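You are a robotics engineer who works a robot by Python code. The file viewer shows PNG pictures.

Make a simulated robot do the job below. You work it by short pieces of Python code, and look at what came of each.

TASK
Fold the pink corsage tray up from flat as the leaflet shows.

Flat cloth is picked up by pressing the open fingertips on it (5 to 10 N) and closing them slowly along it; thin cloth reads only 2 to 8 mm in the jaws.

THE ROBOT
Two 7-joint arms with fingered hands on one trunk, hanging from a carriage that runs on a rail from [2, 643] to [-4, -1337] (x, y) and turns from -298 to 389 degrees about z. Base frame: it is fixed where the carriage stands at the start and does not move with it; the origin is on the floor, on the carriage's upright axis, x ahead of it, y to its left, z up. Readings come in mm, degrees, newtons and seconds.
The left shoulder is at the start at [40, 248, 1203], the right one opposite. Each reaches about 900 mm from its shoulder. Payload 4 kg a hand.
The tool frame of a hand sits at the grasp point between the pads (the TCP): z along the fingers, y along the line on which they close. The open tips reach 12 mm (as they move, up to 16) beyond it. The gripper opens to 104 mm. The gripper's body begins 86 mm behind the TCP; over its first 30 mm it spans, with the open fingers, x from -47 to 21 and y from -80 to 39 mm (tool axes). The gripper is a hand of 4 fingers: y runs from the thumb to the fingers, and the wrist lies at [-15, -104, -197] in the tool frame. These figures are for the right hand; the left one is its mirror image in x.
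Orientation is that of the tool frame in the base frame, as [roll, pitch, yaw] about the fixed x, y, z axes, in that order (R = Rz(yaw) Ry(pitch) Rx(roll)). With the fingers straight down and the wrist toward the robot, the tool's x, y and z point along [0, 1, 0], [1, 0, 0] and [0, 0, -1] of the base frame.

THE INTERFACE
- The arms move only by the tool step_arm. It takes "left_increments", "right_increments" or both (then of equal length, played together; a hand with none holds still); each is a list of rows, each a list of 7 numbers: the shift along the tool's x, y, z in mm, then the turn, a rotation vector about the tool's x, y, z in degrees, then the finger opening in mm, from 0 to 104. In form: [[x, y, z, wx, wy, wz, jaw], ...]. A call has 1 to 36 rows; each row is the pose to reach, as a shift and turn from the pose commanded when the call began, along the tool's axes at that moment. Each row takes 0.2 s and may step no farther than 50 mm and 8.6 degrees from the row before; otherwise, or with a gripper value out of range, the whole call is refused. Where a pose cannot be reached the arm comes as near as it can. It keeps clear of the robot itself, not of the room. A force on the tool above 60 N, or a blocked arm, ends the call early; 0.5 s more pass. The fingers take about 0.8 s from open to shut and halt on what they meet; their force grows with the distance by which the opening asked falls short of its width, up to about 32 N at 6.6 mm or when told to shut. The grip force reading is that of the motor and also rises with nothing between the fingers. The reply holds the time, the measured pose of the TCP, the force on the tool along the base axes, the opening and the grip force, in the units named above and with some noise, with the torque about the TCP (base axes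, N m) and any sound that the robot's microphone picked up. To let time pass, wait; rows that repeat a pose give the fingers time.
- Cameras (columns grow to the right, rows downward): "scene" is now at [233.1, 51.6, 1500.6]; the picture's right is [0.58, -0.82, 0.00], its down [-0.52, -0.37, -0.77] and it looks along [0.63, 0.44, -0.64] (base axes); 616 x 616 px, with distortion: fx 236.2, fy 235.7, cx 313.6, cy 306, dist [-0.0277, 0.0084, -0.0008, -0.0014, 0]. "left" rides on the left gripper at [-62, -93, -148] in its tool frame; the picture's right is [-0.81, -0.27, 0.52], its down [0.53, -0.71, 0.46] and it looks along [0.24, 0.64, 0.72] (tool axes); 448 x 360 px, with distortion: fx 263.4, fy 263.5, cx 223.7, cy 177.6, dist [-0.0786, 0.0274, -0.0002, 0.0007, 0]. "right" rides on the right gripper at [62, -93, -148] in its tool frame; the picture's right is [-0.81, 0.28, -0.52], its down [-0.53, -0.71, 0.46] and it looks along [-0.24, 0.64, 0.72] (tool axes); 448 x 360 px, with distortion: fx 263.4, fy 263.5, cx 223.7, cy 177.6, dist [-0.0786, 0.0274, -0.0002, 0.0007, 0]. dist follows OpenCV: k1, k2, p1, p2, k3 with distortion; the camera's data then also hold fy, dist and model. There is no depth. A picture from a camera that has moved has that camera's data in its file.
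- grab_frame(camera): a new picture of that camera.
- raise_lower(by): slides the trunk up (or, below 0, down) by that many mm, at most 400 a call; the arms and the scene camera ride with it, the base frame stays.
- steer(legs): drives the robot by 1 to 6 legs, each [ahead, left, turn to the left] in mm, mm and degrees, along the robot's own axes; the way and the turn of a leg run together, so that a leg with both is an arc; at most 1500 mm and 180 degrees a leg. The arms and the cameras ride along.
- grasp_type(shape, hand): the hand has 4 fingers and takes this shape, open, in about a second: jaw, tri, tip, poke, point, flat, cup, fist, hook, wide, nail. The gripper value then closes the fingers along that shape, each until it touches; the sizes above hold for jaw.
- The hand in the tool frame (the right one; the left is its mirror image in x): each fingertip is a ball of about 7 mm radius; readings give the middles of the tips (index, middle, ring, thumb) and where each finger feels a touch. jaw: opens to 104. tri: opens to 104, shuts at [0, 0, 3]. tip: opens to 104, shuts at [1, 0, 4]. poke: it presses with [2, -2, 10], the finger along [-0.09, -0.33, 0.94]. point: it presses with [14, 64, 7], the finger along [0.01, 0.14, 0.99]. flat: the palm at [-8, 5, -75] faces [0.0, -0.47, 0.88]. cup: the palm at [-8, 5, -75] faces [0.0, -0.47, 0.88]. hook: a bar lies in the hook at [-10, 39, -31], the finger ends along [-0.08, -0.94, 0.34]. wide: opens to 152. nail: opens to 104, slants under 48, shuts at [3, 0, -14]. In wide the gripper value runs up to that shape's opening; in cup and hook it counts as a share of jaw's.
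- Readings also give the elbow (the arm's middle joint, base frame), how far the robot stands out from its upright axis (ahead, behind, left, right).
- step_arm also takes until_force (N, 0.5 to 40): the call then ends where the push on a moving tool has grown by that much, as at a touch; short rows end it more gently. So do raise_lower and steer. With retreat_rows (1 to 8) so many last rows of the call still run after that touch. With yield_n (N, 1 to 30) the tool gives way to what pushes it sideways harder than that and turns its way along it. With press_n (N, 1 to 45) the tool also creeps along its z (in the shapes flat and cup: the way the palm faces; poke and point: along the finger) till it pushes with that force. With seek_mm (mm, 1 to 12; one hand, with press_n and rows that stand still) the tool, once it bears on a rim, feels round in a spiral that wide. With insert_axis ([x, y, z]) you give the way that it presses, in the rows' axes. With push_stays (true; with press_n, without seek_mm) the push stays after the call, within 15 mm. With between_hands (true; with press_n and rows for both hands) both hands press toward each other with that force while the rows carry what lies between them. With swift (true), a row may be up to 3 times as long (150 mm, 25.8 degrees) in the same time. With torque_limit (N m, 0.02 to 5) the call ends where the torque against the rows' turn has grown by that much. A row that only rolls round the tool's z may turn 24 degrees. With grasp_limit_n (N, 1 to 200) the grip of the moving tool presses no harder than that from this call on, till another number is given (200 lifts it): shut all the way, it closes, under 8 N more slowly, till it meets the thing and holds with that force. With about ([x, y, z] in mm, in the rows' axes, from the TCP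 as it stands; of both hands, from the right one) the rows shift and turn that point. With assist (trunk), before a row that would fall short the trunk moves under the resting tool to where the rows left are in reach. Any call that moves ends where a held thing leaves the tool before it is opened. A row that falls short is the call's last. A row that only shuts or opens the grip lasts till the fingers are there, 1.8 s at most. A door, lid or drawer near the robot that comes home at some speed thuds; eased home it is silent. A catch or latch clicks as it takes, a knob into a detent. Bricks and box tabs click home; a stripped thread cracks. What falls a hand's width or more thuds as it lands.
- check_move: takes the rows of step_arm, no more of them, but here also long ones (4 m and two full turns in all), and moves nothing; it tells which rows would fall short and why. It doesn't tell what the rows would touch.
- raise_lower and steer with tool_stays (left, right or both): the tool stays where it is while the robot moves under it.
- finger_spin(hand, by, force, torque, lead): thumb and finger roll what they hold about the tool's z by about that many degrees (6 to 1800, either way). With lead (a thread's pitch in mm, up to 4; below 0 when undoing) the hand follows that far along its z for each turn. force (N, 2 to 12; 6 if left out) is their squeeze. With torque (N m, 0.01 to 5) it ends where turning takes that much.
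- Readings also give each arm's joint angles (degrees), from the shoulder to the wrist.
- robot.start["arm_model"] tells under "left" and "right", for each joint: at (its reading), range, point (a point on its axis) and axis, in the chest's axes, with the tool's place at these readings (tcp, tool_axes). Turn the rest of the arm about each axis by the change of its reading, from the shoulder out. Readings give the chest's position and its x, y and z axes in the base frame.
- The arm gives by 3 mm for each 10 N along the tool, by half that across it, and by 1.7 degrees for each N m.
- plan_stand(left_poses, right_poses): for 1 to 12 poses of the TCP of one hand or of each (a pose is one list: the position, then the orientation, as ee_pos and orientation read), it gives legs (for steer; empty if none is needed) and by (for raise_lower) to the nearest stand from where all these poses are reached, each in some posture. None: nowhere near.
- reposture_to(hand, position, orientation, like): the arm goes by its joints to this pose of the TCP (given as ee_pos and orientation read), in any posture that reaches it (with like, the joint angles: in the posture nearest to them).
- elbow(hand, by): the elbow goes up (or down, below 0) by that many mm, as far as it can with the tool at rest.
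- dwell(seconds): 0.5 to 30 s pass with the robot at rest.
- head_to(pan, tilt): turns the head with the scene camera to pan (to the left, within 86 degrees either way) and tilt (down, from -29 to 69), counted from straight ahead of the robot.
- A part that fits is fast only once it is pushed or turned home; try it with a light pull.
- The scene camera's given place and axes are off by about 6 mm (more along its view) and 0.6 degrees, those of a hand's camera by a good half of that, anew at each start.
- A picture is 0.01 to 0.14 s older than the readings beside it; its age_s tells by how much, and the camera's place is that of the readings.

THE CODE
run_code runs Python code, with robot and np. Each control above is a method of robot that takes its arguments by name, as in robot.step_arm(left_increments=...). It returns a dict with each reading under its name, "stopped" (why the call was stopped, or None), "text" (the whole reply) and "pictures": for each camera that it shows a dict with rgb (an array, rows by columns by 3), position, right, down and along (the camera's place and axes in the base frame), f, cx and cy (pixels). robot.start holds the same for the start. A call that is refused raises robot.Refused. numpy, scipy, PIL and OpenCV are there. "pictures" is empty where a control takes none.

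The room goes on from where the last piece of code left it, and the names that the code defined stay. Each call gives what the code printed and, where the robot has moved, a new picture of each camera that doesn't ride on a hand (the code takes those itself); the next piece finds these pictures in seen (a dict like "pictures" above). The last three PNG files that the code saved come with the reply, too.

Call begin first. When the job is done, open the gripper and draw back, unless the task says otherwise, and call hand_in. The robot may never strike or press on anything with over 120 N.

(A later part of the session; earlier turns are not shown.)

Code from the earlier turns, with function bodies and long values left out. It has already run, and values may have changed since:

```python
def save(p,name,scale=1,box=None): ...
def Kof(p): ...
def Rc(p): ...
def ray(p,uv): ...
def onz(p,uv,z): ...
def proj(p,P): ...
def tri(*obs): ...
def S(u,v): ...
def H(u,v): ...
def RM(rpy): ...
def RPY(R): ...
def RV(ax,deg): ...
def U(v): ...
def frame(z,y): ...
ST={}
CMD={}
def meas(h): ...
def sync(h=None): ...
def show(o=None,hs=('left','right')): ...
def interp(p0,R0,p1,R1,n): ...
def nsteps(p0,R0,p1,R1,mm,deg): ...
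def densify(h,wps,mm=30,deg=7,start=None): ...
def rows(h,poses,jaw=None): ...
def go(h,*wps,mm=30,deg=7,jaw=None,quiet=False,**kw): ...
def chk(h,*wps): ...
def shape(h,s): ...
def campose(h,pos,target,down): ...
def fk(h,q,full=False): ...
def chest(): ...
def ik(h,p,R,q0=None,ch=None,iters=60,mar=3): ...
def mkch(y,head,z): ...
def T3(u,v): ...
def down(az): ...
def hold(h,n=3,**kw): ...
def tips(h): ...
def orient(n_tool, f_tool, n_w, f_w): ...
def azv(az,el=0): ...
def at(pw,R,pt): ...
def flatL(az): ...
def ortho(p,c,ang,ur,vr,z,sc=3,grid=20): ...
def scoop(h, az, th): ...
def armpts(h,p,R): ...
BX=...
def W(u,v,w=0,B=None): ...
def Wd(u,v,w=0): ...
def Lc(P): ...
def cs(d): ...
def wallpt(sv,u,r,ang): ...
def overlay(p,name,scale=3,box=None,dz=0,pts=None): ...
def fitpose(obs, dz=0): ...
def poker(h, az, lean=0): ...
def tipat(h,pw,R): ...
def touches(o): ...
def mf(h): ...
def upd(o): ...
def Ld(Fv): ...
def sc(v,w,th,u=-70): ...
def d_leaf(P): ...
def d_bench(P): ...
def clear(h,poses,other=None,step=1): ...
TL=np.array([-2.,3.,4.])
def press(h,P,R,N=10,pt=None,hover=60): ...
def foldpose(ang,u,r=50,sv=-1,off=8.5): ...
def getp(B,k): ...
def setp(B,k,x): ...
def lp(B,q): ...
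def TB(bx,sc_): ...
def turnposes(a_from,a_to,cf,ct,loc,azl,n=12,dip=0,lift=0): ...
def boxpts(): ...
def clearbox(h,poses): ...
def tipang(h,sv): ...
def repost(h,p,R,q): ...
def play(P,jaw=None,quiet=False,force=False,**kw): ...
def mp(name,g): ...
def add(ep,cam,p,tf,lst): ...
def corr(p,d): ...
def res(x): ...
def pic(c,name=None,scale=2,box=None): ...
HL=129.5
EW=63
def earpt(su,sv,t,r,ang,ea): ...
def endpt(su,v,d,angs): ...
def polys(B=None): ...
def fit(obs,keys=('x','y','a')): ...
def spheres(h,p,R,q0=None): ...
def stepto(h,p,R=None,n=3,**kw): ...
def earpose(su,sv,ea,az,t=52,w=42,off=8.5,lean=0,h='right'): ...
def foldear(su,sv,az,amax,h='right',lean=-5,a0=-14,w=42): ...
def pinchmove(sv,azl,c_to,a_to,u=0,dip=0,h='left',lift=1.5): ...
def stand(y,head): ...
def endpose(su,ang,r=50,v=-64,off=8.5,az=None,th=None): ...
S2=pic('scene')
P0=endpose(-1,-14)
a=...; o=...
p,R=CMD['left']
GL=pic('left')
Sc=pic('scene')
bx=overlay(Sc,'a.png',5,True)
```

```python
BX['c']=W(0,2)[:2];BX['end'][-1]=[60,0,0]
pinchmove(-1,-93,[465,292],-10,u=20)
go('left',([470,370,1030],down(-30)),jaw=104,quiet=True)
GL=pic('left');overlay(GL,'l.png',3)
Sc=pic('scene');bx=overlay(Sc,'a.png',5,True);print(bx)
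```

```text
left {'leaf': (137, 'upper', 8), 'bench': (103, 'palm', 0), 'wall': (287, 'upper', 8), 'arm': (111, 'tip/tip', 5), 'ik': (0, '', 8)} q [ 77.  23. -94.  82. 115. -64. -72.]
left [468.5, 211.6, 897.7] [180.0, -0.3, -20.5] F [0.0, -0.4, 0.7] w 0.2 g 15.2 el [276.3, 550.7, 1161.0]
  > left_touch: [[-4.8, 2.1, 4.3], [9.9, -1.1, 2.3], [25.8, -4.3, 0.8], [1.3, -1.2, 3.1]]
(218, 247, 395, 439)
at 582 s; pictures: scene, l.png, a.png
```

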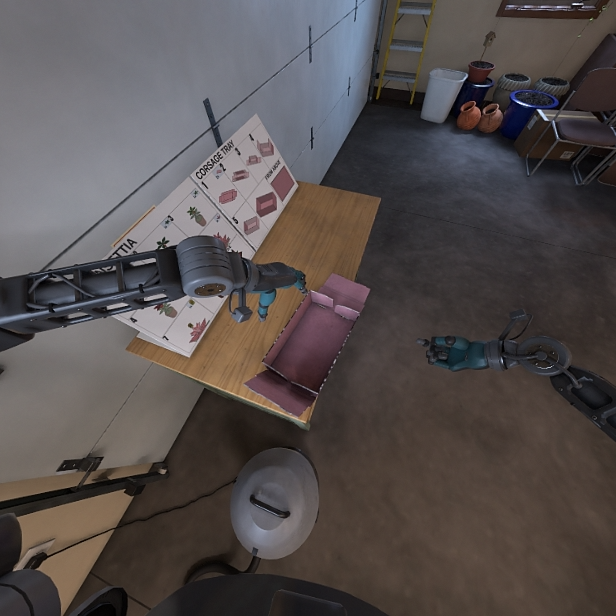

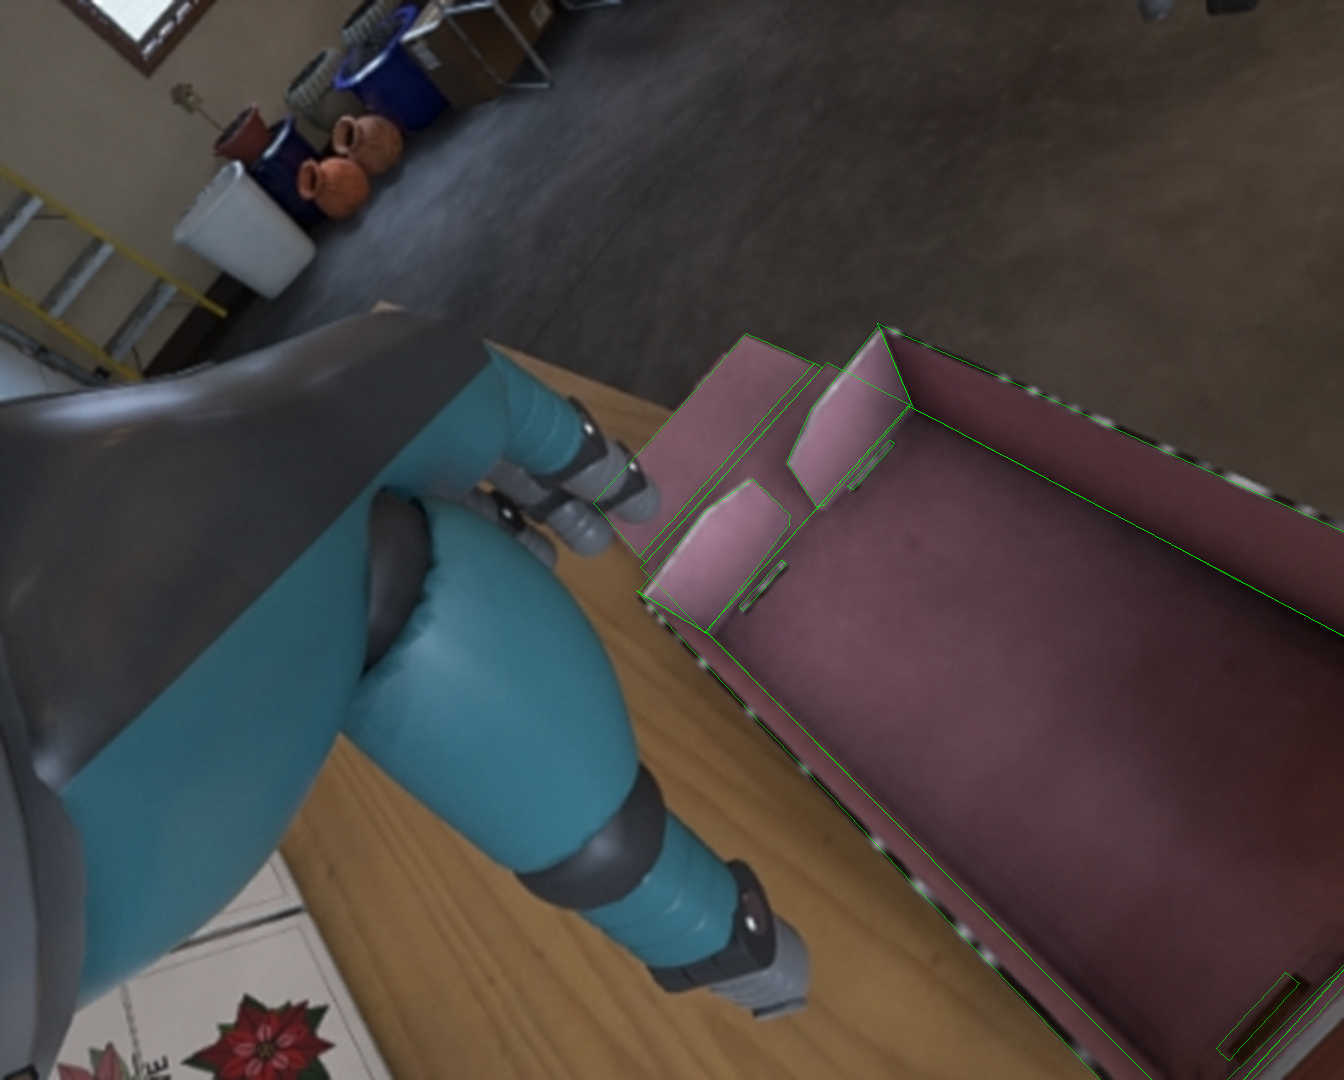

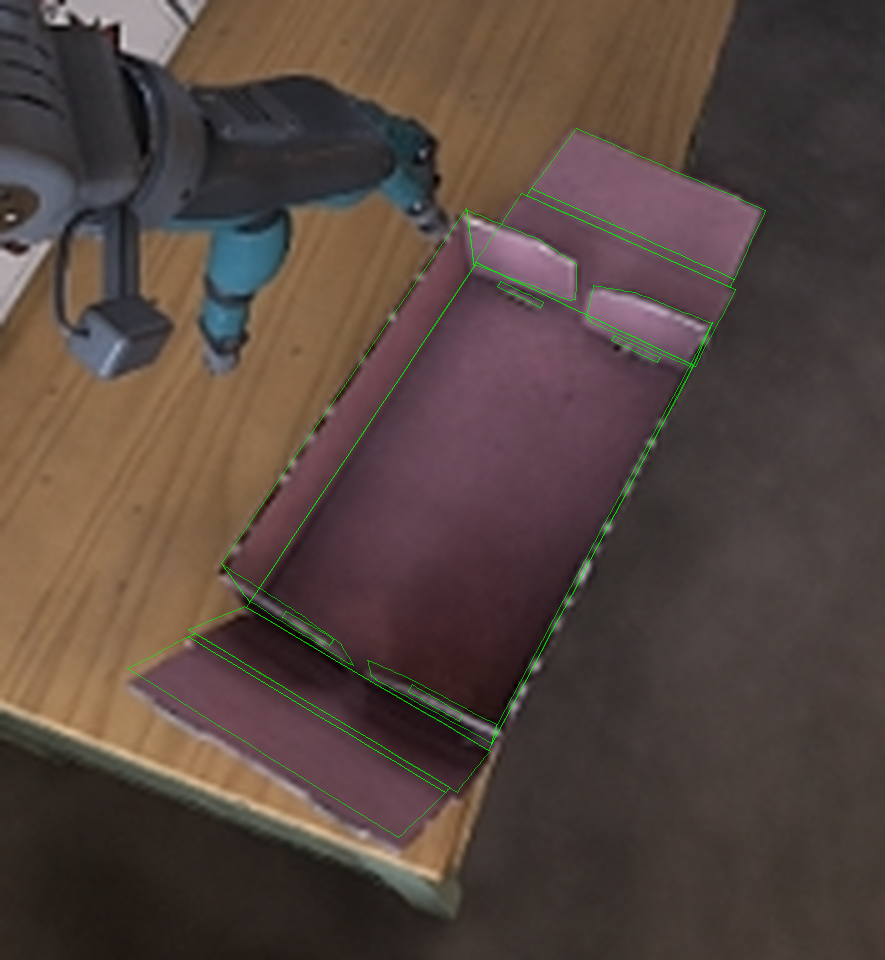

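```python
BX['c']=np.array([464,292.]);BX['end'][-1]=[58,0,0]
shape('left','poke')
Rl=poker('left',-75,-7);PL=at(W(15,-18,8),Rl,TL)
clear('left',[PL]);clearbox('left',[PL])
for a in (0,20,40,60,75,90):
    BX['end'][1]=[a,0,0];print(a,end=' ');clearbox('right',[endpose(1,a)])
BX['end'][1]=[0,0,0]
clear('right',[endpose(1,a) for a in (-14,0,30,60,90)],PL)
press('left',W(15,-18,0),Rl,15,TL,90);print(ST['left_fingertips'])
P0=endpose(1,-14)
sync('right');go('right',(P0[0]+Wd(0,-50),P0[1]),quiet=True);sync('right');o=go('right',P0,mm=8,until_force=3,quiet=True);print(Lc(tips('right')[0]),o['stopped'])
print(robot.check_move(right_increments=rows('right',[endpose(1,a) for a in range(-10,96,5)]))['text'])
GL=pic('left');overlay(GL,'l.png',2)
```

```text
left poke [[-1.4, 5.6, 3.7], [9.0, -3.9, -42.5], [25.4, -7.5, -51.3], [-11.2, -0.3, -39.2]] 0.0
left {'leaf': (85, 'upper', 0), 'bench': (29, 'thumbknuckle', 0), 'wall': (207, 'upper', 0), 'arm': (214, 'palm/tip', 0), 'ik': (0, '', 0)} q [ 69.  41. -93.  91. 119. -40. -57.]
left box clearance (27, 'palm', 0)
0 right box clearance (21, 'thumbknuckle', 0)
20 right box clearance (18, 'thumbknuckle', 0)
40 right box clearance (15, 'thumbknuckle', 0)
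60 right box clearance (13, 'thumbknuckle', 0)
75 right box clearance (12, 'thumbknuckle', 0)
90 right box clearance (17, 'thumbknuckle', 0)
right {'leaf': (408, 'tip', 4), 'bench': (58, 'thumbknuckle', 0), 'wall': (688, 'tip', 4), 'arm': (88, 'tip/ringknuckle', 4), 'ik': (0, '', 4)} q [ 55.  39. -69.  83. -83.  56. -56.]
left holds at [ 13.7 -13.9   6.9] F [-2.7 -0.8 12.1]
[[-1.8, -0.9, 3.1], [8.8, -4.6, -48.0], [24.6, -7.0, -56.0], [-6.2, -2.8, -41.2]]
[172.1 -67.1 -19.9] None
every row is in reach
right fingertips at the last pose, as now bent (base frame): [[582.0, 206.0, 902.0], [574.0, 157.0, 917.0], [559.0, 148.0, 921.0], [589.0, 164.0, 915.0]]
at 597 s; pictures: scene, l.png
```

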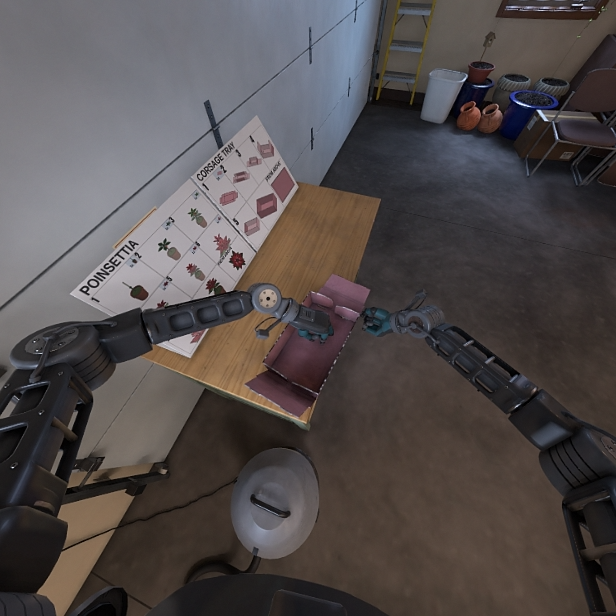

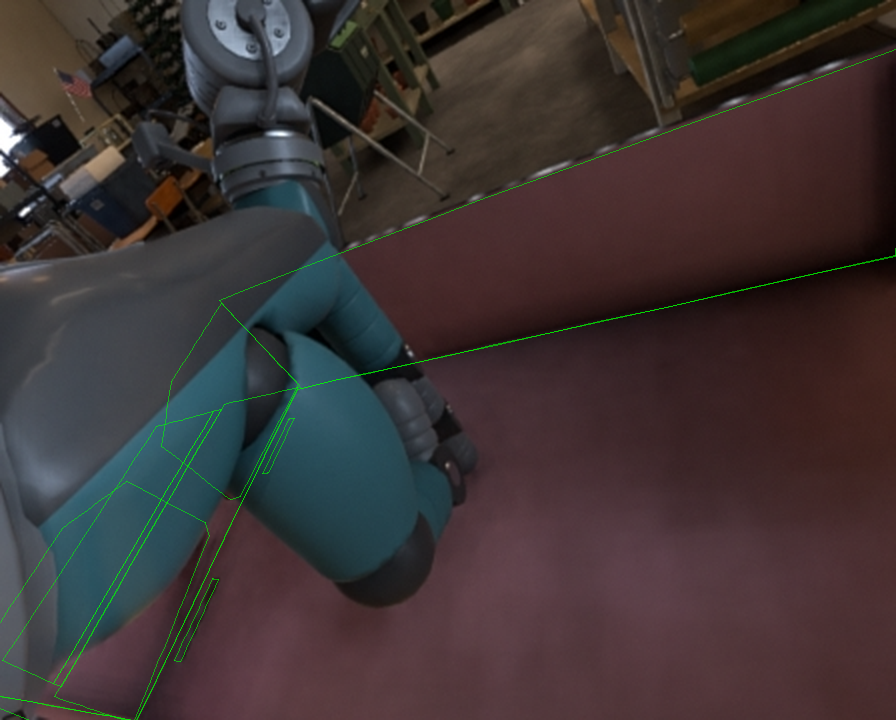

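```python
sync('right')
for a in (0,15,30,45,60,75,84,89,92,95):
    o=stepto('right',*endpose(1,a,v=-61),n=2)
    if o['stopped'] or np.linalg.norm(mf('right'))>(8 if a<80 else 4): break
BX['end'][1]=[90,0,0]
Sc=pic('scene');bx=overlay(Sc,'a.png',5,True);print(bx)
G=pic('right');overlay(G,'r.png',2)
```

```text
right tip [176.9 -60.6 -10.2] F [-0.2 -0.2  0.3] touch None  
right tip [179.8 -59.9   4.4] F [-0.4  0.4 -2. ] touch {'I': [180.0, -76.0, 10.0]}  
right tip [177.7 -61.   17.4] F [ 0.4  0.8 -3. ] touch {'I': [175.0, -61.0, 22.0]}  
right tip [172.2 -61.3  32.7] F [ 0.9  0.4 -2.6] touch {'I': [168.0, -61.0, 38.0]}  
right tip [163.7 -60.9  41.9] F [ 1.5 -0.  -1.8] touch {'I': [160.0, -62.0, 46.0]}  
right tip [152.8 -59.9  45.4] F [ 2.3 -0.2 -0.5] touch {'I': [147.0, -61.0, 49.0]}  
right tip [145.2 -59.4  49.5] F [ 1.9  0.1 -1. ] touch {'I': [140.0, -59.0, 51.0]}  
right tip [138.8 -58.8  52. ] F [ 1.6 -0.7 -0.3] touch {'I': [133.0, -56.0, 52.0]}  
right tip [137.3 -57.5  51.1] F [2.2 0.2 0. ] touch {'I': [131.0, -54.0, 50.0]}  
right tip [132.8 -60.1  59.1] F [ 1.6  0.1 -0.6] touch {'I': [126.0, -55.0, 57.0]}  
(217, 251, 386, 442)
at 609 s; pictures: scene, a.png, r.png
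```

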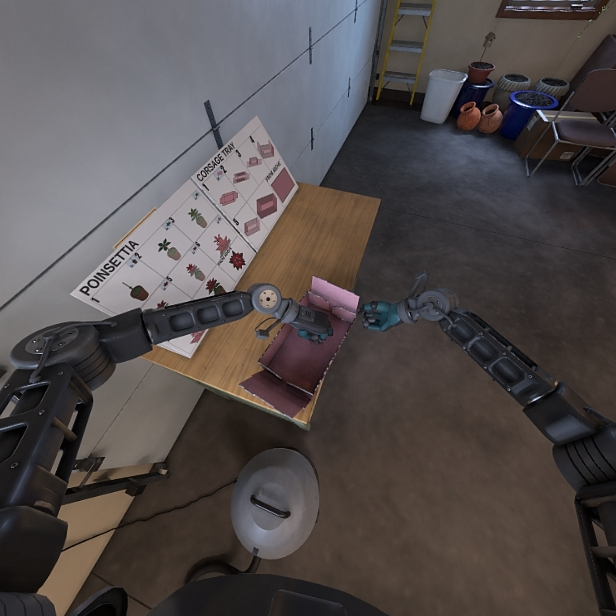

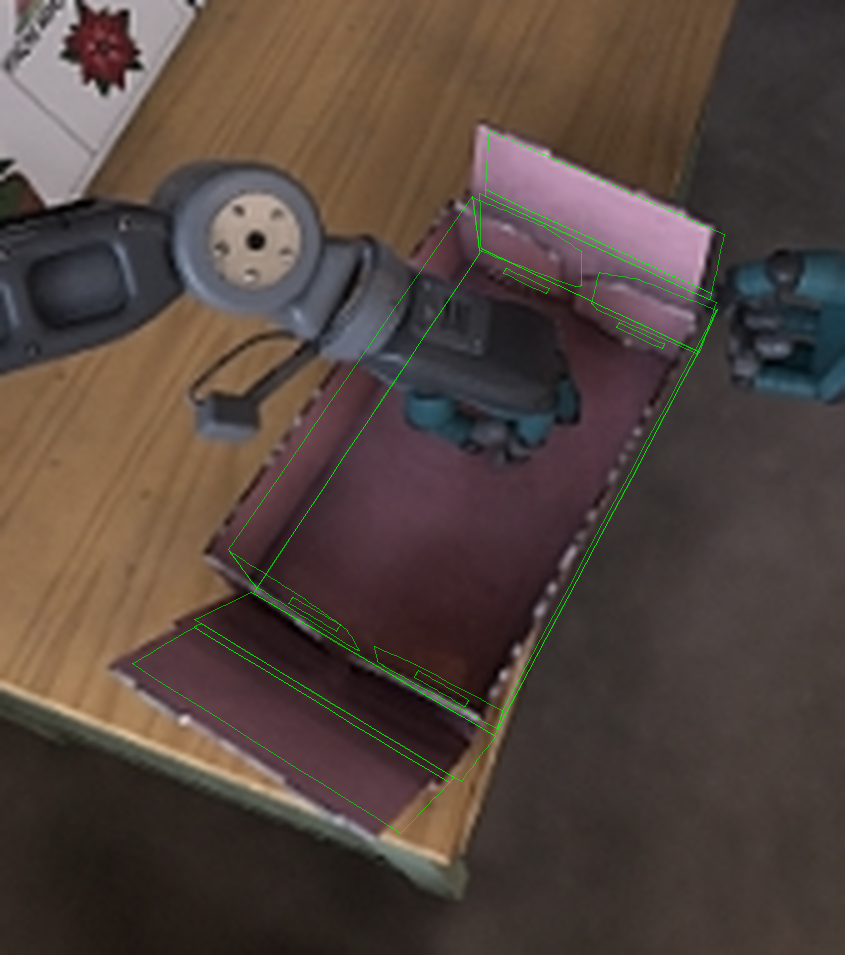

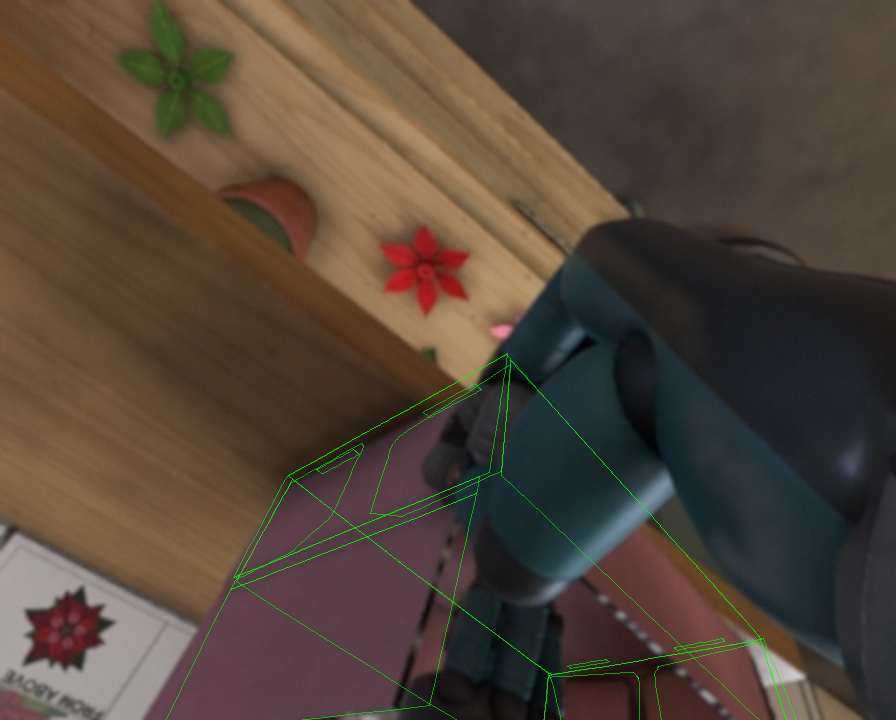

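```python
BX['c']=W(-6,6)[:2]
for a in (88,92,95,98):
    o=stepto('right',*endpose(1,a,r=43,v=-64),n=2)
    if o['stopped'] or np.linalg.norm(mf('right'))>3.5: break
for a in (75,60,48,35):
    o=stepto('right',*endpose(1,a,v=-64),n=1)
p,R=CMD['right'];go('right',(p+Wd(0,-60),None),quiet=True)
BX['end'][1]=[58,0,0]
go('right',([540,20,960],None),quiet=True)
sync('left');p,R=CMD['left'];go('left',(p+[0,0,130],None),quiet=True)
shape('left','jaw');sync()
go('left',([440,390,1050],down(-30)),jaw=104,quiet=True)
GL=pic('left');overlay(GL,'l.png',3)
Sc=pic('scene');bx=overlay(Sc,'a.png',5,True);print(bx)
```

```text
right tip [140.9 -62.7  47.9] F [ 1.6 -0.2  0.1] touch {'I': [134.0, -57.0, 47.0]}  
right tip [137.5 -63.1  47.6] F [ 1.8  0.2 -0.1] touch {'I': [132.0, -58.0, 46.0]}  
right tip [135.8 -64.5  54.5] F [ 1.2 -0.6 -0.7] touch {'I': [130.0, -58.0, 54.0]}  
right tip [135.3 -62.5  52.8] F [ 2.6  0.5 -0.1] touch {'I': [128.0, -58.0, 50.0]}  
right tip [153.  -64.7  52.6] F [-0.1 -0.  -0.3] touch {'I': [148.0, -64.0, 56.0]}  
right tip [163.4 -62.   37.7] F [ 0.4  0.5 -0.1] touch None  
right tip [170.7 -61.8  30.7] F [-0.2  0.1  0.1] touch None  
right tip [177.6 -61.2  20.5] F [-0.6  0.8 -0.2] touch None  
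left jaw [[-4.1, 53.5, 4.5], [11.2, 57.1, 4.8], [28.0, 52.6, 2.1], [-0.8, -56.6, 2.0]] 96.7
(213, 239, 392, 442)
at 625 s; pictures: scene, l.png, a.png
```

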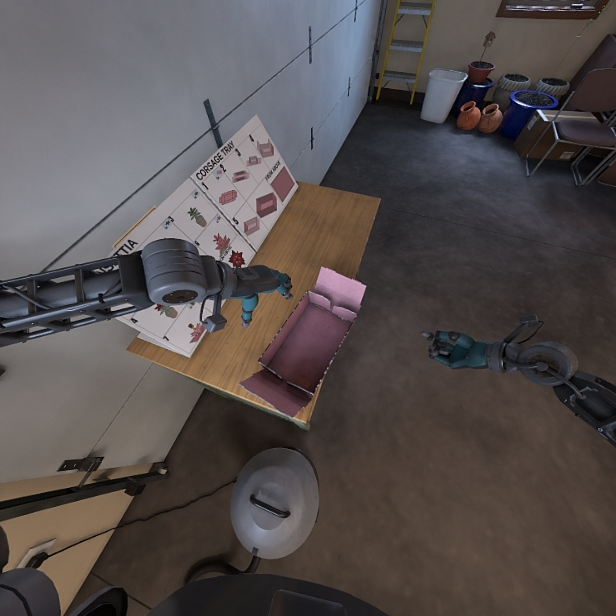

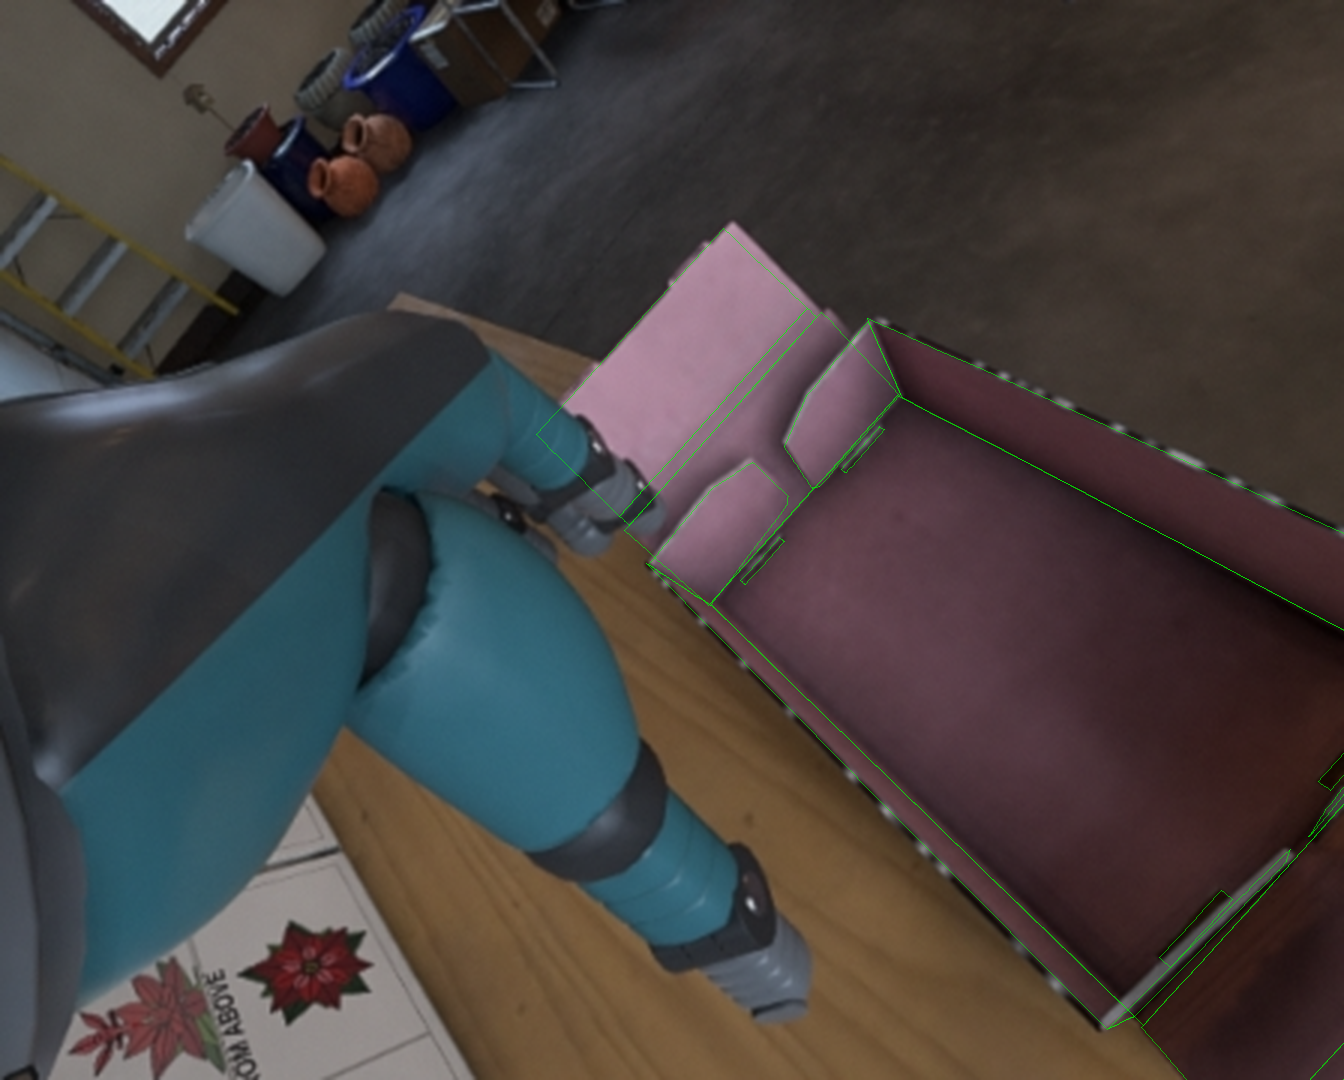

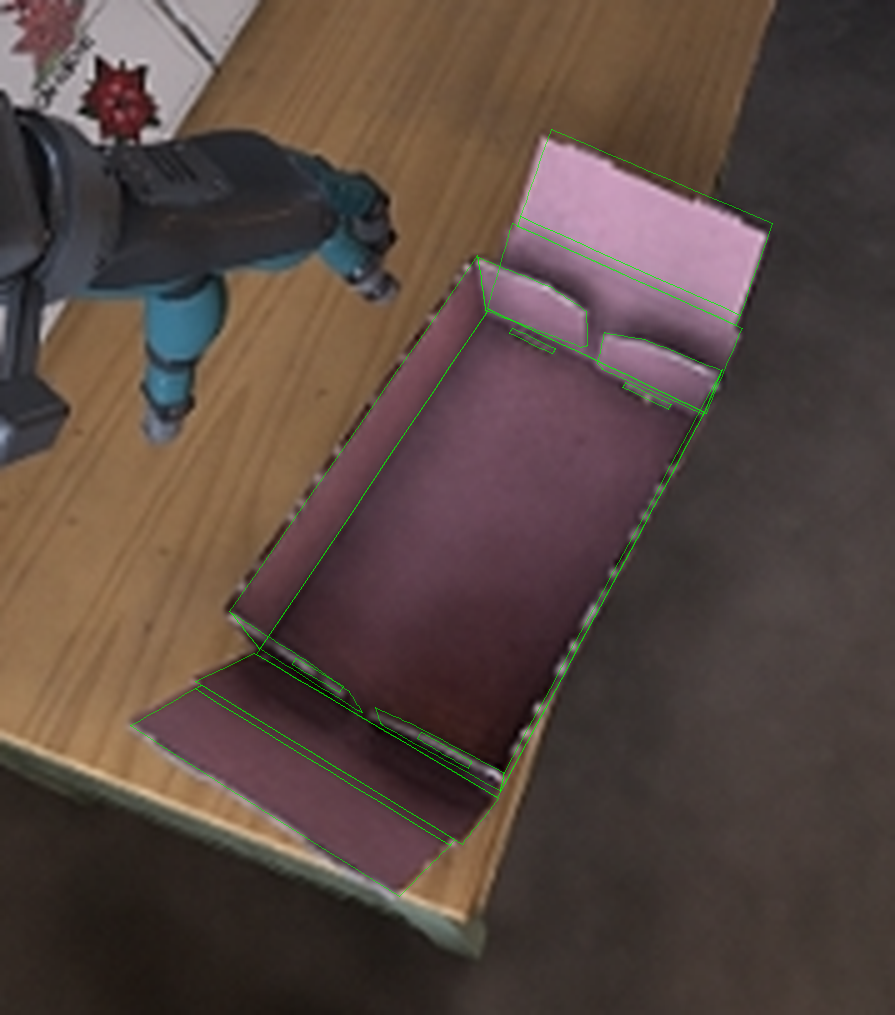

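```python
BX['c']=W(-1,0.5)[:2];BX['end'][1]=[60,0,0];BX['end'][-1]=[57,0,0]
pinchmove(1,87,[490,385],-90,u=0)
go('left',([420,380,1030],down(-25)),jaw=104,quiet=True)
GL=pic('left');overlay(GL,'l.png',3)
Sc=pic('scene');bx=overlay(Sc,'a.png',5,True);print(bx)
```

```text
left {'leaf': (98, 'upper', 14), 'bench': (98, 'palm', 0), 'wall': (198, 'upper', 20), 'arm': (231, 'cam/tip', 0), 'ik': (0, '', 20)} q [  86.   42. -107.   98.   54.  -44.   54.]
left [568.3, 384.6, 898.8] [179.7, -0.2, 79.5] F [1.2, -0.1, 1.1] w 0.0 g 15.0 el [226.3, 632.7, 1241.3]
  > left_touch: [[-7.9, 1.9, 4.4], [10.1, -2.3, 3.1], [27.3, -5.0, 0.8], [0.2, -3.0, 3.3]]
(179, 244, 386, 388)
at 647 s; pictures: scene, l.png, a.png
```

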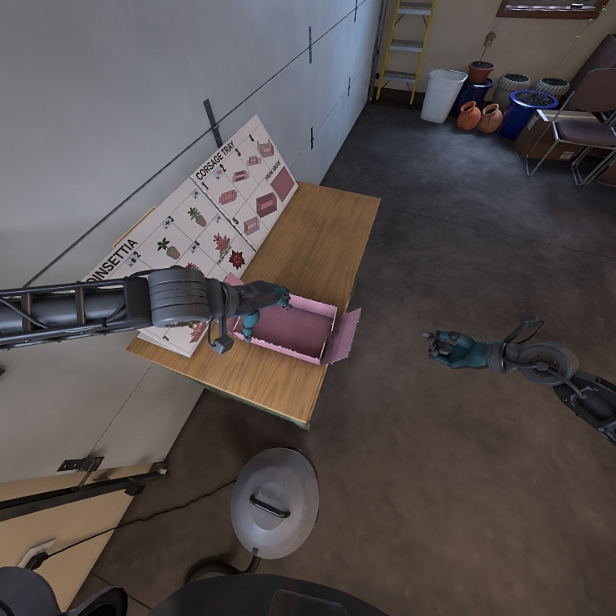

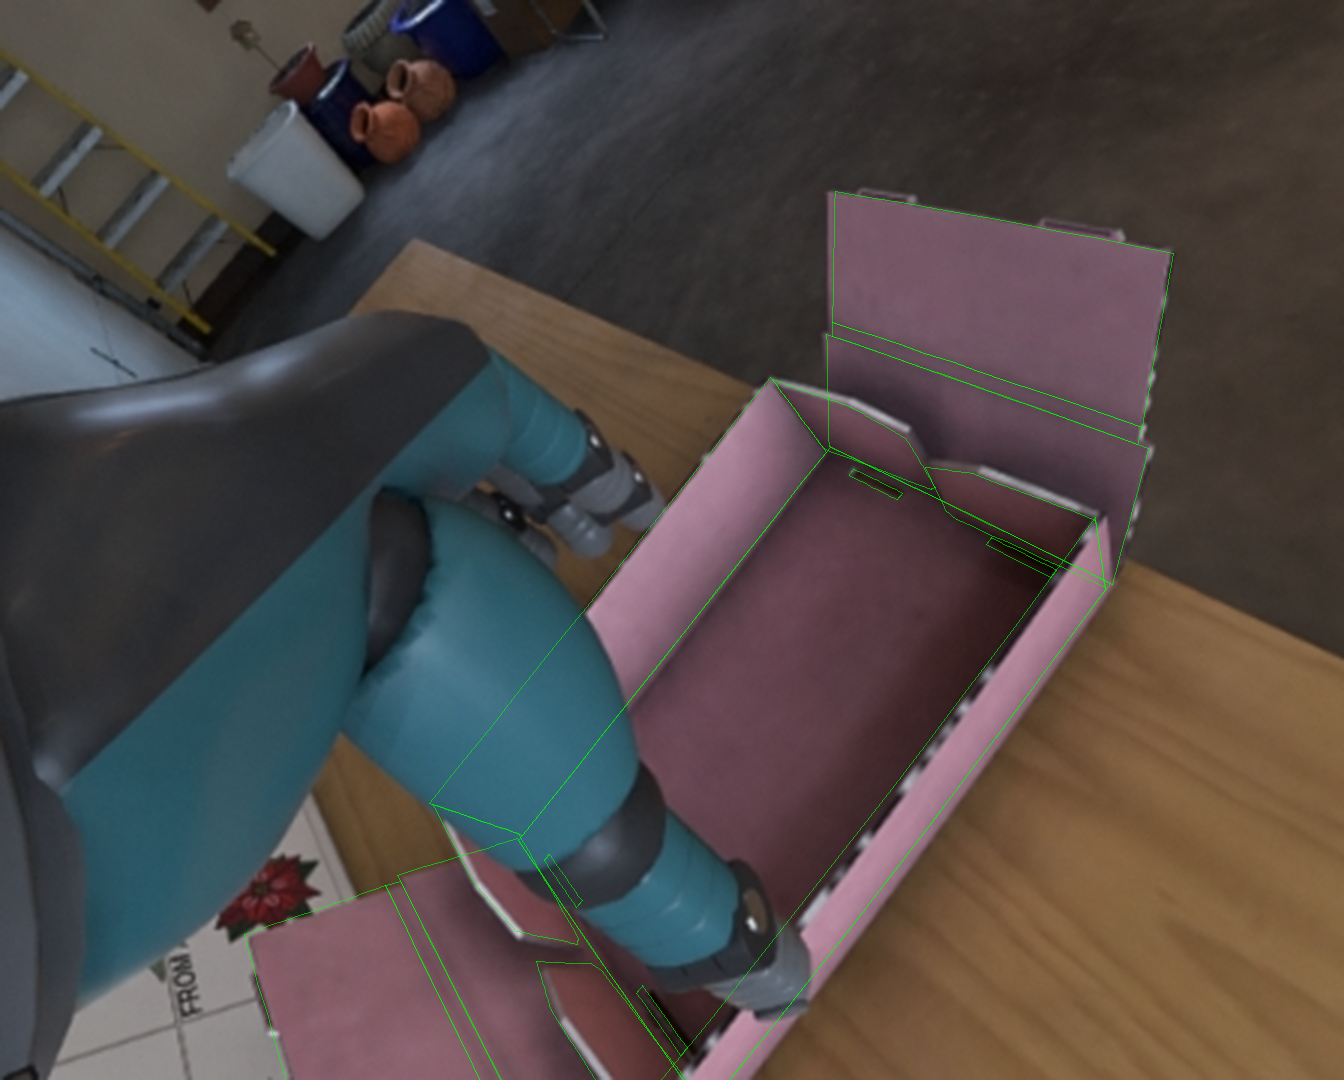

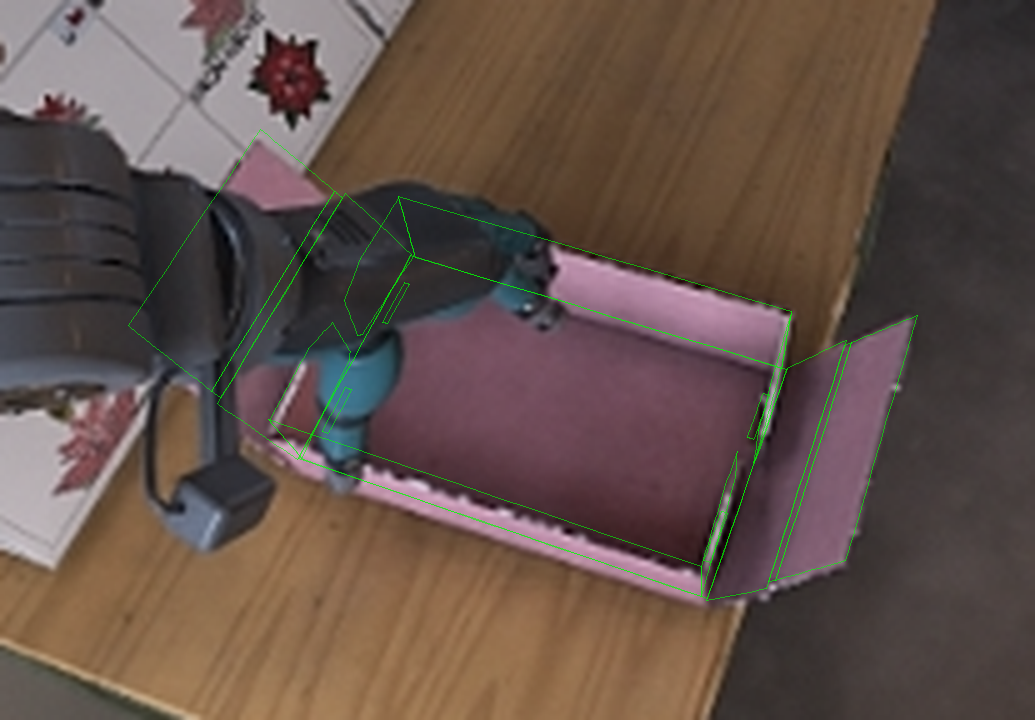

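```python
def flaptip(phi,r=44,off=8):
    c,s_=cs(phi);c2,s2=cs(phi/2)
    return np.array([7*s2+r*s_-off*c,EW+7*c2+r*c+off*s_])
def jawpose(su,Fp,lam,o,v=0):
    c,s_=cs(lam);inw=Wd(-su,0);up=np.array([0,0,1.])
    R=frame(inw*s_-up*c,inw*c+up*s_)
    Pw=W(su*(HL-Fp[0]),v,Fp[1])
    return at(Pw,R,[-11,o/2+7.5,3.3]),o
def rollpose(su,phi):
    # phi<0: wall not yet upright (wall angle 90+phi)
    if phi<=0:
        c,s_=cs(90+phi);d=np.interp(phi,[-25,0],[118,114]);return jawpose(su,np.array([-d*c-8*s_,d*s_-8*c]),72,56)
    Fp=flaptip(phi,np.interp(phi,[0,120,180],[44,44,40]))
    if phi<=45: return jawpose(su,Fp,np.interp(phi,[0,45],[72,59]),56)
    Tp=np.array([-8,np.interp(phi,[45,90,135,180],[45,42,34,25])]);d=Fp-Tp
    return jawpose(su,Fp,np.degrees(np.arctan2(d[1],d[0])),np.linalg.norm(d)-15)
q=[40,40,-60,90,60,40,0]
for seed in ([40,40,-60,90,60,40,0],[40,40,-60,90,90,-40,0],[30,30,-40,90,-30,60,30]):
  q=seed
  for ph in (-40,0,30,45,60,90,120,150,180):
    (p,R),o_=rollpose(1,ph);q,e,pts=ik('right',p,R,q)
    if seed[5]==40 : print(ph,'o',round(o_),'lam',round(np.degrees(np.arccos(-R[2,2]))),'thumb',Lc(p+R@[0,-o_/2-7.5,2.5]),'wr',pts[5])
    print('     ',q,round(e),pts[3])
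```

```text
-40 o 56 lam 72 thumb [234.2 -11.   18. ] wr [494.  -60.5 866.1]
      [ 47.3  47.2 -89.2  81.2  22.5  63.7  34.9] 0 [ 297.  -268.8 1071.7]
0 o 56 lam 72 thumb [160.2 -11.   46.7] wr [493.9  13.5 894.9]
      [ 49.5  41.2 -87.8  84.1  24.   54.2  34. ] 0 [ 315.  -238.4 1065.2]
30 o 56 lam 63 thumb [145.2 -11.   48.8] wr [494.   30.3 928.8]
      [ 54.5  41.8 -90.5  88.8  21.7  43.   37.3] 0 [ 326.8 -239.2 1083.5]
45 o 56 lam 59 thumb [138.6 -11.   45.8] wr [494.   39.6 941.5]
      [ 57.2  41.4 -92.4  90.2  20.3  38.1  39.4] 0 [ 333.7 -236.3 1092. ]
60 o 56 lam 50 thumb [138.1 -11.   44.5] wr [494.   49.6 972.6]
      [ 64.4  41.9 -97.9  93.9  17.   28.9  45.7] 0 [ 347.6 -236.  1119.1]
90 o 51 lam 31 thumb [137.9 -11.   42.7] wr [ 494.    83.5 1029.7]
      [  85.2   36.3 -116.3   98.    11.    15.    63.7] 0 [ 383.9 -205.5 1199.5]
120 o 43 lam 15 thumb [137.7 -11.   37.4] wr [ 494.   123.5 1063.4]
      [ 102.8   22.7 -133.9   97.4   11.7   10.4   79.1] 0 [ 401.4 -136.4 1283.3]
150 o 28 lam 2 thumb [137.5 -11.   31.8] wr [ 494.   157.7 1080.6]
      [ 111.8    9.6 -144.    94.9    5.4   11.8   98. ] 0 [ 393.5  -67.8 1332.7]
180 o 8 lam 5 thumb [137.4 -11.   25.8] wr [ 494.1  172.3 1084.8]
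      [ 112.2    7.1 -144.    93.4  -19.8   14.8  124.9] 0 [ 391.5  -53.7 1335.6]
      [   8.3   23.4  -19.8   81.2  138.6  -69.9 -106.2] 0 [ 175.  -191.1  941.5]
      [  11.9   18.4  -24.7   84.1  134.5  -61.4 -103.4] 0 [ 188.8 -158.7  936.5]
      [ 15.   21.6 -29.8  88.8 127.6 -53.3 -95.7] 0 [ 205.  -171.3  946.1]
      [ 17.1  23.  -32.8  90.2 123.9 -49.9 -91.5] 0 [ 215. -176.  952.]
      [ 22.3  27.6 -39.3  93.9 115.8 -44.2 -80.3] 0 [ 238.5 -193.7  970.6]
      [ 37.8  33.4 -55.6  98.   95.7 -40.  -51.7] 0 [ 295.9 -208.3 1021.7]
      [ 49.2  31.7 -65.7  97.4  81.  -47.3 -31.9] 0 [ 333.5 -190.5 1055.7]
      [ 55.5  28.  -71.   95.   74.3 -56.9 -22.8] 0 [ 354.3 -166.4 1074.4]
      [ 58.1  26.2 -73.5  93.4  72.2 -62.3 -19.9] 0 [ 362.2 -155.  1082.8]
      [ 19.1  38.2 -44.7  81.2 -14.7  62.3  58.2] 0 [ 221.8 -248.   989.6]
      [ 23.2  32.3 -47.7  84.1 -17.4  53.   60.3] 0 [ 239.4 -215.2  980.9]
      [ 28.2  34.9 -53.   88.8 -22.6  43.2  67. ] 0 [ 258.1 -222.9  997.7]
      [ 31.3  35.7 -56.4  90.2 -25.5  39.   70.7] 0 [ 269.2 -224.3 1007.1]
      [ 39.7  39.  -65.1  93.9 -31.8  31.3  81. ] 0 [ 294.1 -234.  1036.7]
      [ 66.4  40.2 -92.3  98.  -47.   19.7 110.1] 0 [ 356.4 -226.3 1127.7]
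      [  89.5   31.1 -116.1   97.4  -56.3   16.2  135.4] 0 [ 395.4 -176.9 1220. ]
      [ 100.5   20.9 -127.6   94.9  -58.3   19.   148.7] 0 [ 404.4 -123.4 1274.2]
      [ 103.7   16.2 -131.4   93.4  -58.6   22.3  153.2] 0 [ 403.7  -98.9 1291.8]
at 647 s; pictures: none, as the robot has not moved
```

```python
shape('left','poke')
Rl=poker('left',-20,-8);PL=at(W(-25,12,8),Rl,TL)
clear('left',[PL]);clearbox('left',[PL])
shape('right','jaw');sync()
(p,R),o_=rollpose(1,-45);ps=p+[0,-60,0];print(ps)
q,e,pts=ik('right',ps,R,[20,35,-35,85,130,-62,-95]);print(q,e,pts[3])
clear('right',[rollpose(1,ph)[0] for ph in range(-40,181,20)],PL)
repost('right',[500,-30,980],R,ik('right',[500,-30,980],R,q)[0])
go('right',(ps,R),jaw=56);print(ST['right_joint angles'])
sync()
PP=[rollpose(1,ph) for ph in range(-40,181,10)]
print(robot.check_move(right_increments=rows('right',[x[0] for x in PP],[float(x[1]) for x in PP]))['text'])
```

```text
left poke [[-2.2, 3.4, 3.9], [9.0, -2.5, -45.7], [24.4, -7.0, -51.5], [-11.3, 0.4, -38.9]] 0.3
left {'leaf': (97, 'fore', 0), 'bench': (30, 'thumbknuckle', 0), 'wall': (146, 'upper', 0), 'arm': (368, 'palm/tip', 0), 'ik': (0, '', 0)} q [  85.   58. -116.  109.   31.  -21.   63.]
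left box clearance (26, 'thumb', 0)
right jaw [[5.6, 56.3, 4.5], [-11.7, 52.1, 3.9], [-27.9, 52.2, 2.5], [0.5, -56.1, 3.9]] 94.2
[479.   92.3 897. ]
[   7.8   33.4  -22.4   79.4  149.6  -73.9 -110.9] 0.010834766689890665 [ 177.2 -240.7  965.1]
right {'leaf': (284, 'tip', 9), 'bench': (78, 'palm', 11), 'wall': (562, 'tip', 8), 'arm': (70, 'tip/tip', 8), 'ik': (0, '', 11)} q [ 112.    7. -144.   93.  -20.   15.  125.]
Traceback (most recent call last):
  File "code80", line 9, in <module>
    repost('right',[500,-30,980],R,ik('right',[500,-30,980],R,q)[0])
    ~~~~~~^^^^^^^^^^^^^^^^^^^^^^^^^^^^^^^^^^^^^^^^^^^^^^^^^^^^^^^^^^
  File "code55", line 8, in repost
    o=upd(robot.reposture_to(hand=h,position=[float(x) for x in p],orientation=[float(x) for x in RPY(R)],like=[float(x) for x in q]));sync(h);show(o,[h]);print(ST[h+'_joint angles'])
          ~~~~~~~~~~~~~~~~~~^^^^^^^^^^^^^^^^^^^^^^^^^^^^^^^^^^^^^^^^^^^^^^^^^^^^^^^^^^^^^^^^^^^^^^^^^^^^^^^^^^^^^^^^^^^^^^^^^^^^^^^^^
Refused: it found no way there; nothing moved
at 652 s; pictures: scene
```

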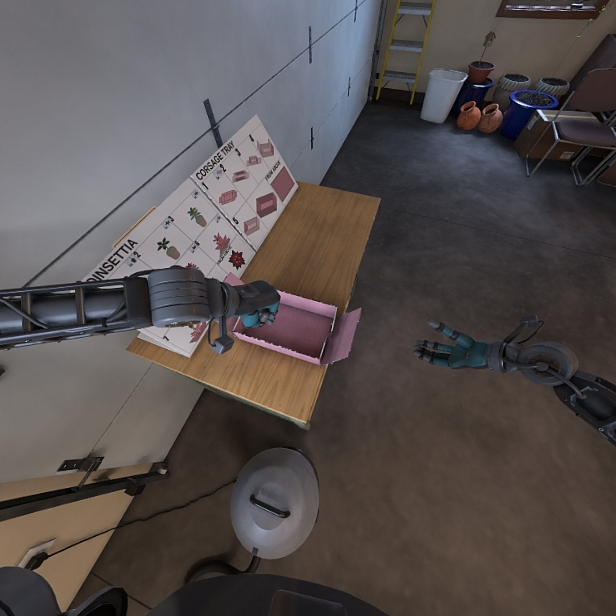

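```python
print(ST['right_joint angles'])
ok=False
for pp,Rr in (([600,-20,990],poker('right',55,-5)),([600,-40,1000],poker('right',60,20)),([560,-40,960],down(60))):
    q1,e,pts=ik('right',pp,Rr,[60,55,-70,100,100,-40,-20]);print(q1,e)
    try:
        repost('right',pp,Rr,q1);ok=True;break
    except robot.Refused as ex: print(ex)
if ok: chk('right',([520,0,950],R),(ps,R))
```

```text
[44.7, 75.1, -62.8, 112.1, -75.1, 42.2, -47.4]
[ 58.6  71.3 -65.5 102.2 105.8 -40.3 -27.7] 0.0066902557781515605
right [600.0, -21.6, 989.9] [165.7, -5.3, 146.6] F [0.8, 0.1, -0.1] w 103.7 g 0.1 el [249.5, -360.9, 1173.1]
[54.3, 70.5, -60.9, 101.8, 104.6, -41.3, -28.1]
every row is in reach
right fingertips at the last pose, as now bent (base frame): [[474.0, 116.0, 952.0], [491.0, 116.0, 952.0], [508.0, 113.0, 953.0], [479.0, 78.0, 839.0]]
at 657 s; pictures: scene
```

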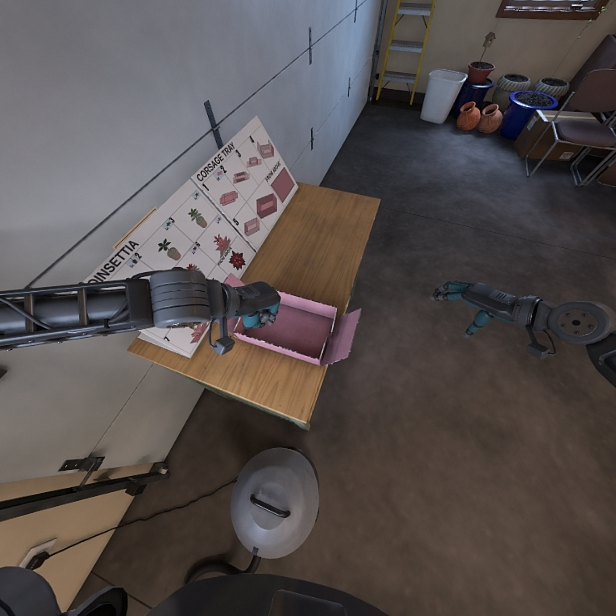

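```python
(p,R),o_=rollpose(1,-45);ps=p+[0,-40,0]
go('right',([520,0,950],R),(ps,R),jaw=56);print(ST['right_joint angles'])
sync()
PP=[rollpose(1,ph) for ph in range(-40,181,10)]
print(robot.check_move(right_increments=rows('right',[x[0] for x in PP],[float(x[1]) for x in PP]))['text'])
press('left',W(-25,12,0),Rl,14,TL,90);print(ST['left_fingertips'])
print(ST['right_fingertips'])
GL=pic('left');overlay(GL,'l.png',2)
G=pic('right');overlay(G,'r.png',2)
```

```text
right [479.7, 114.3, 897.2] [108.1, 0.2, 180.0] F [-0.2, 0.7, -0.6] w 55.2 g 0.0 el [163.2, -196.6, 945.5]
[5.9, 23.2, -12.9, 79.1, 136.3, -76.8, -105.1]
every row is in reach
right fingertips at the last pose, as now bent (base frame): [[474.0, 294.0, 873.0], [491.0, 294.0, 873.0], [507.0, 295.0, 876.0], [479.0, 224.0, 879.0]]
left holds at [-24.5   8.5   9.7] F [-0.4 -0.1 12.4]
[[-2.9, -1.7, 1.6], [8.8, -4.0, -47.2], [24.5, -6.5, -55.1], [-6.2, -2.5, -41.0]]
[[5.6, 35.0, 4.0], [-11.2, 35.3, 4.0], [-27.2, 36.2, -0.3], [-0.1, -34.8, 3.3]]
at 666 s; pictures: scene, l.png, r.png
```

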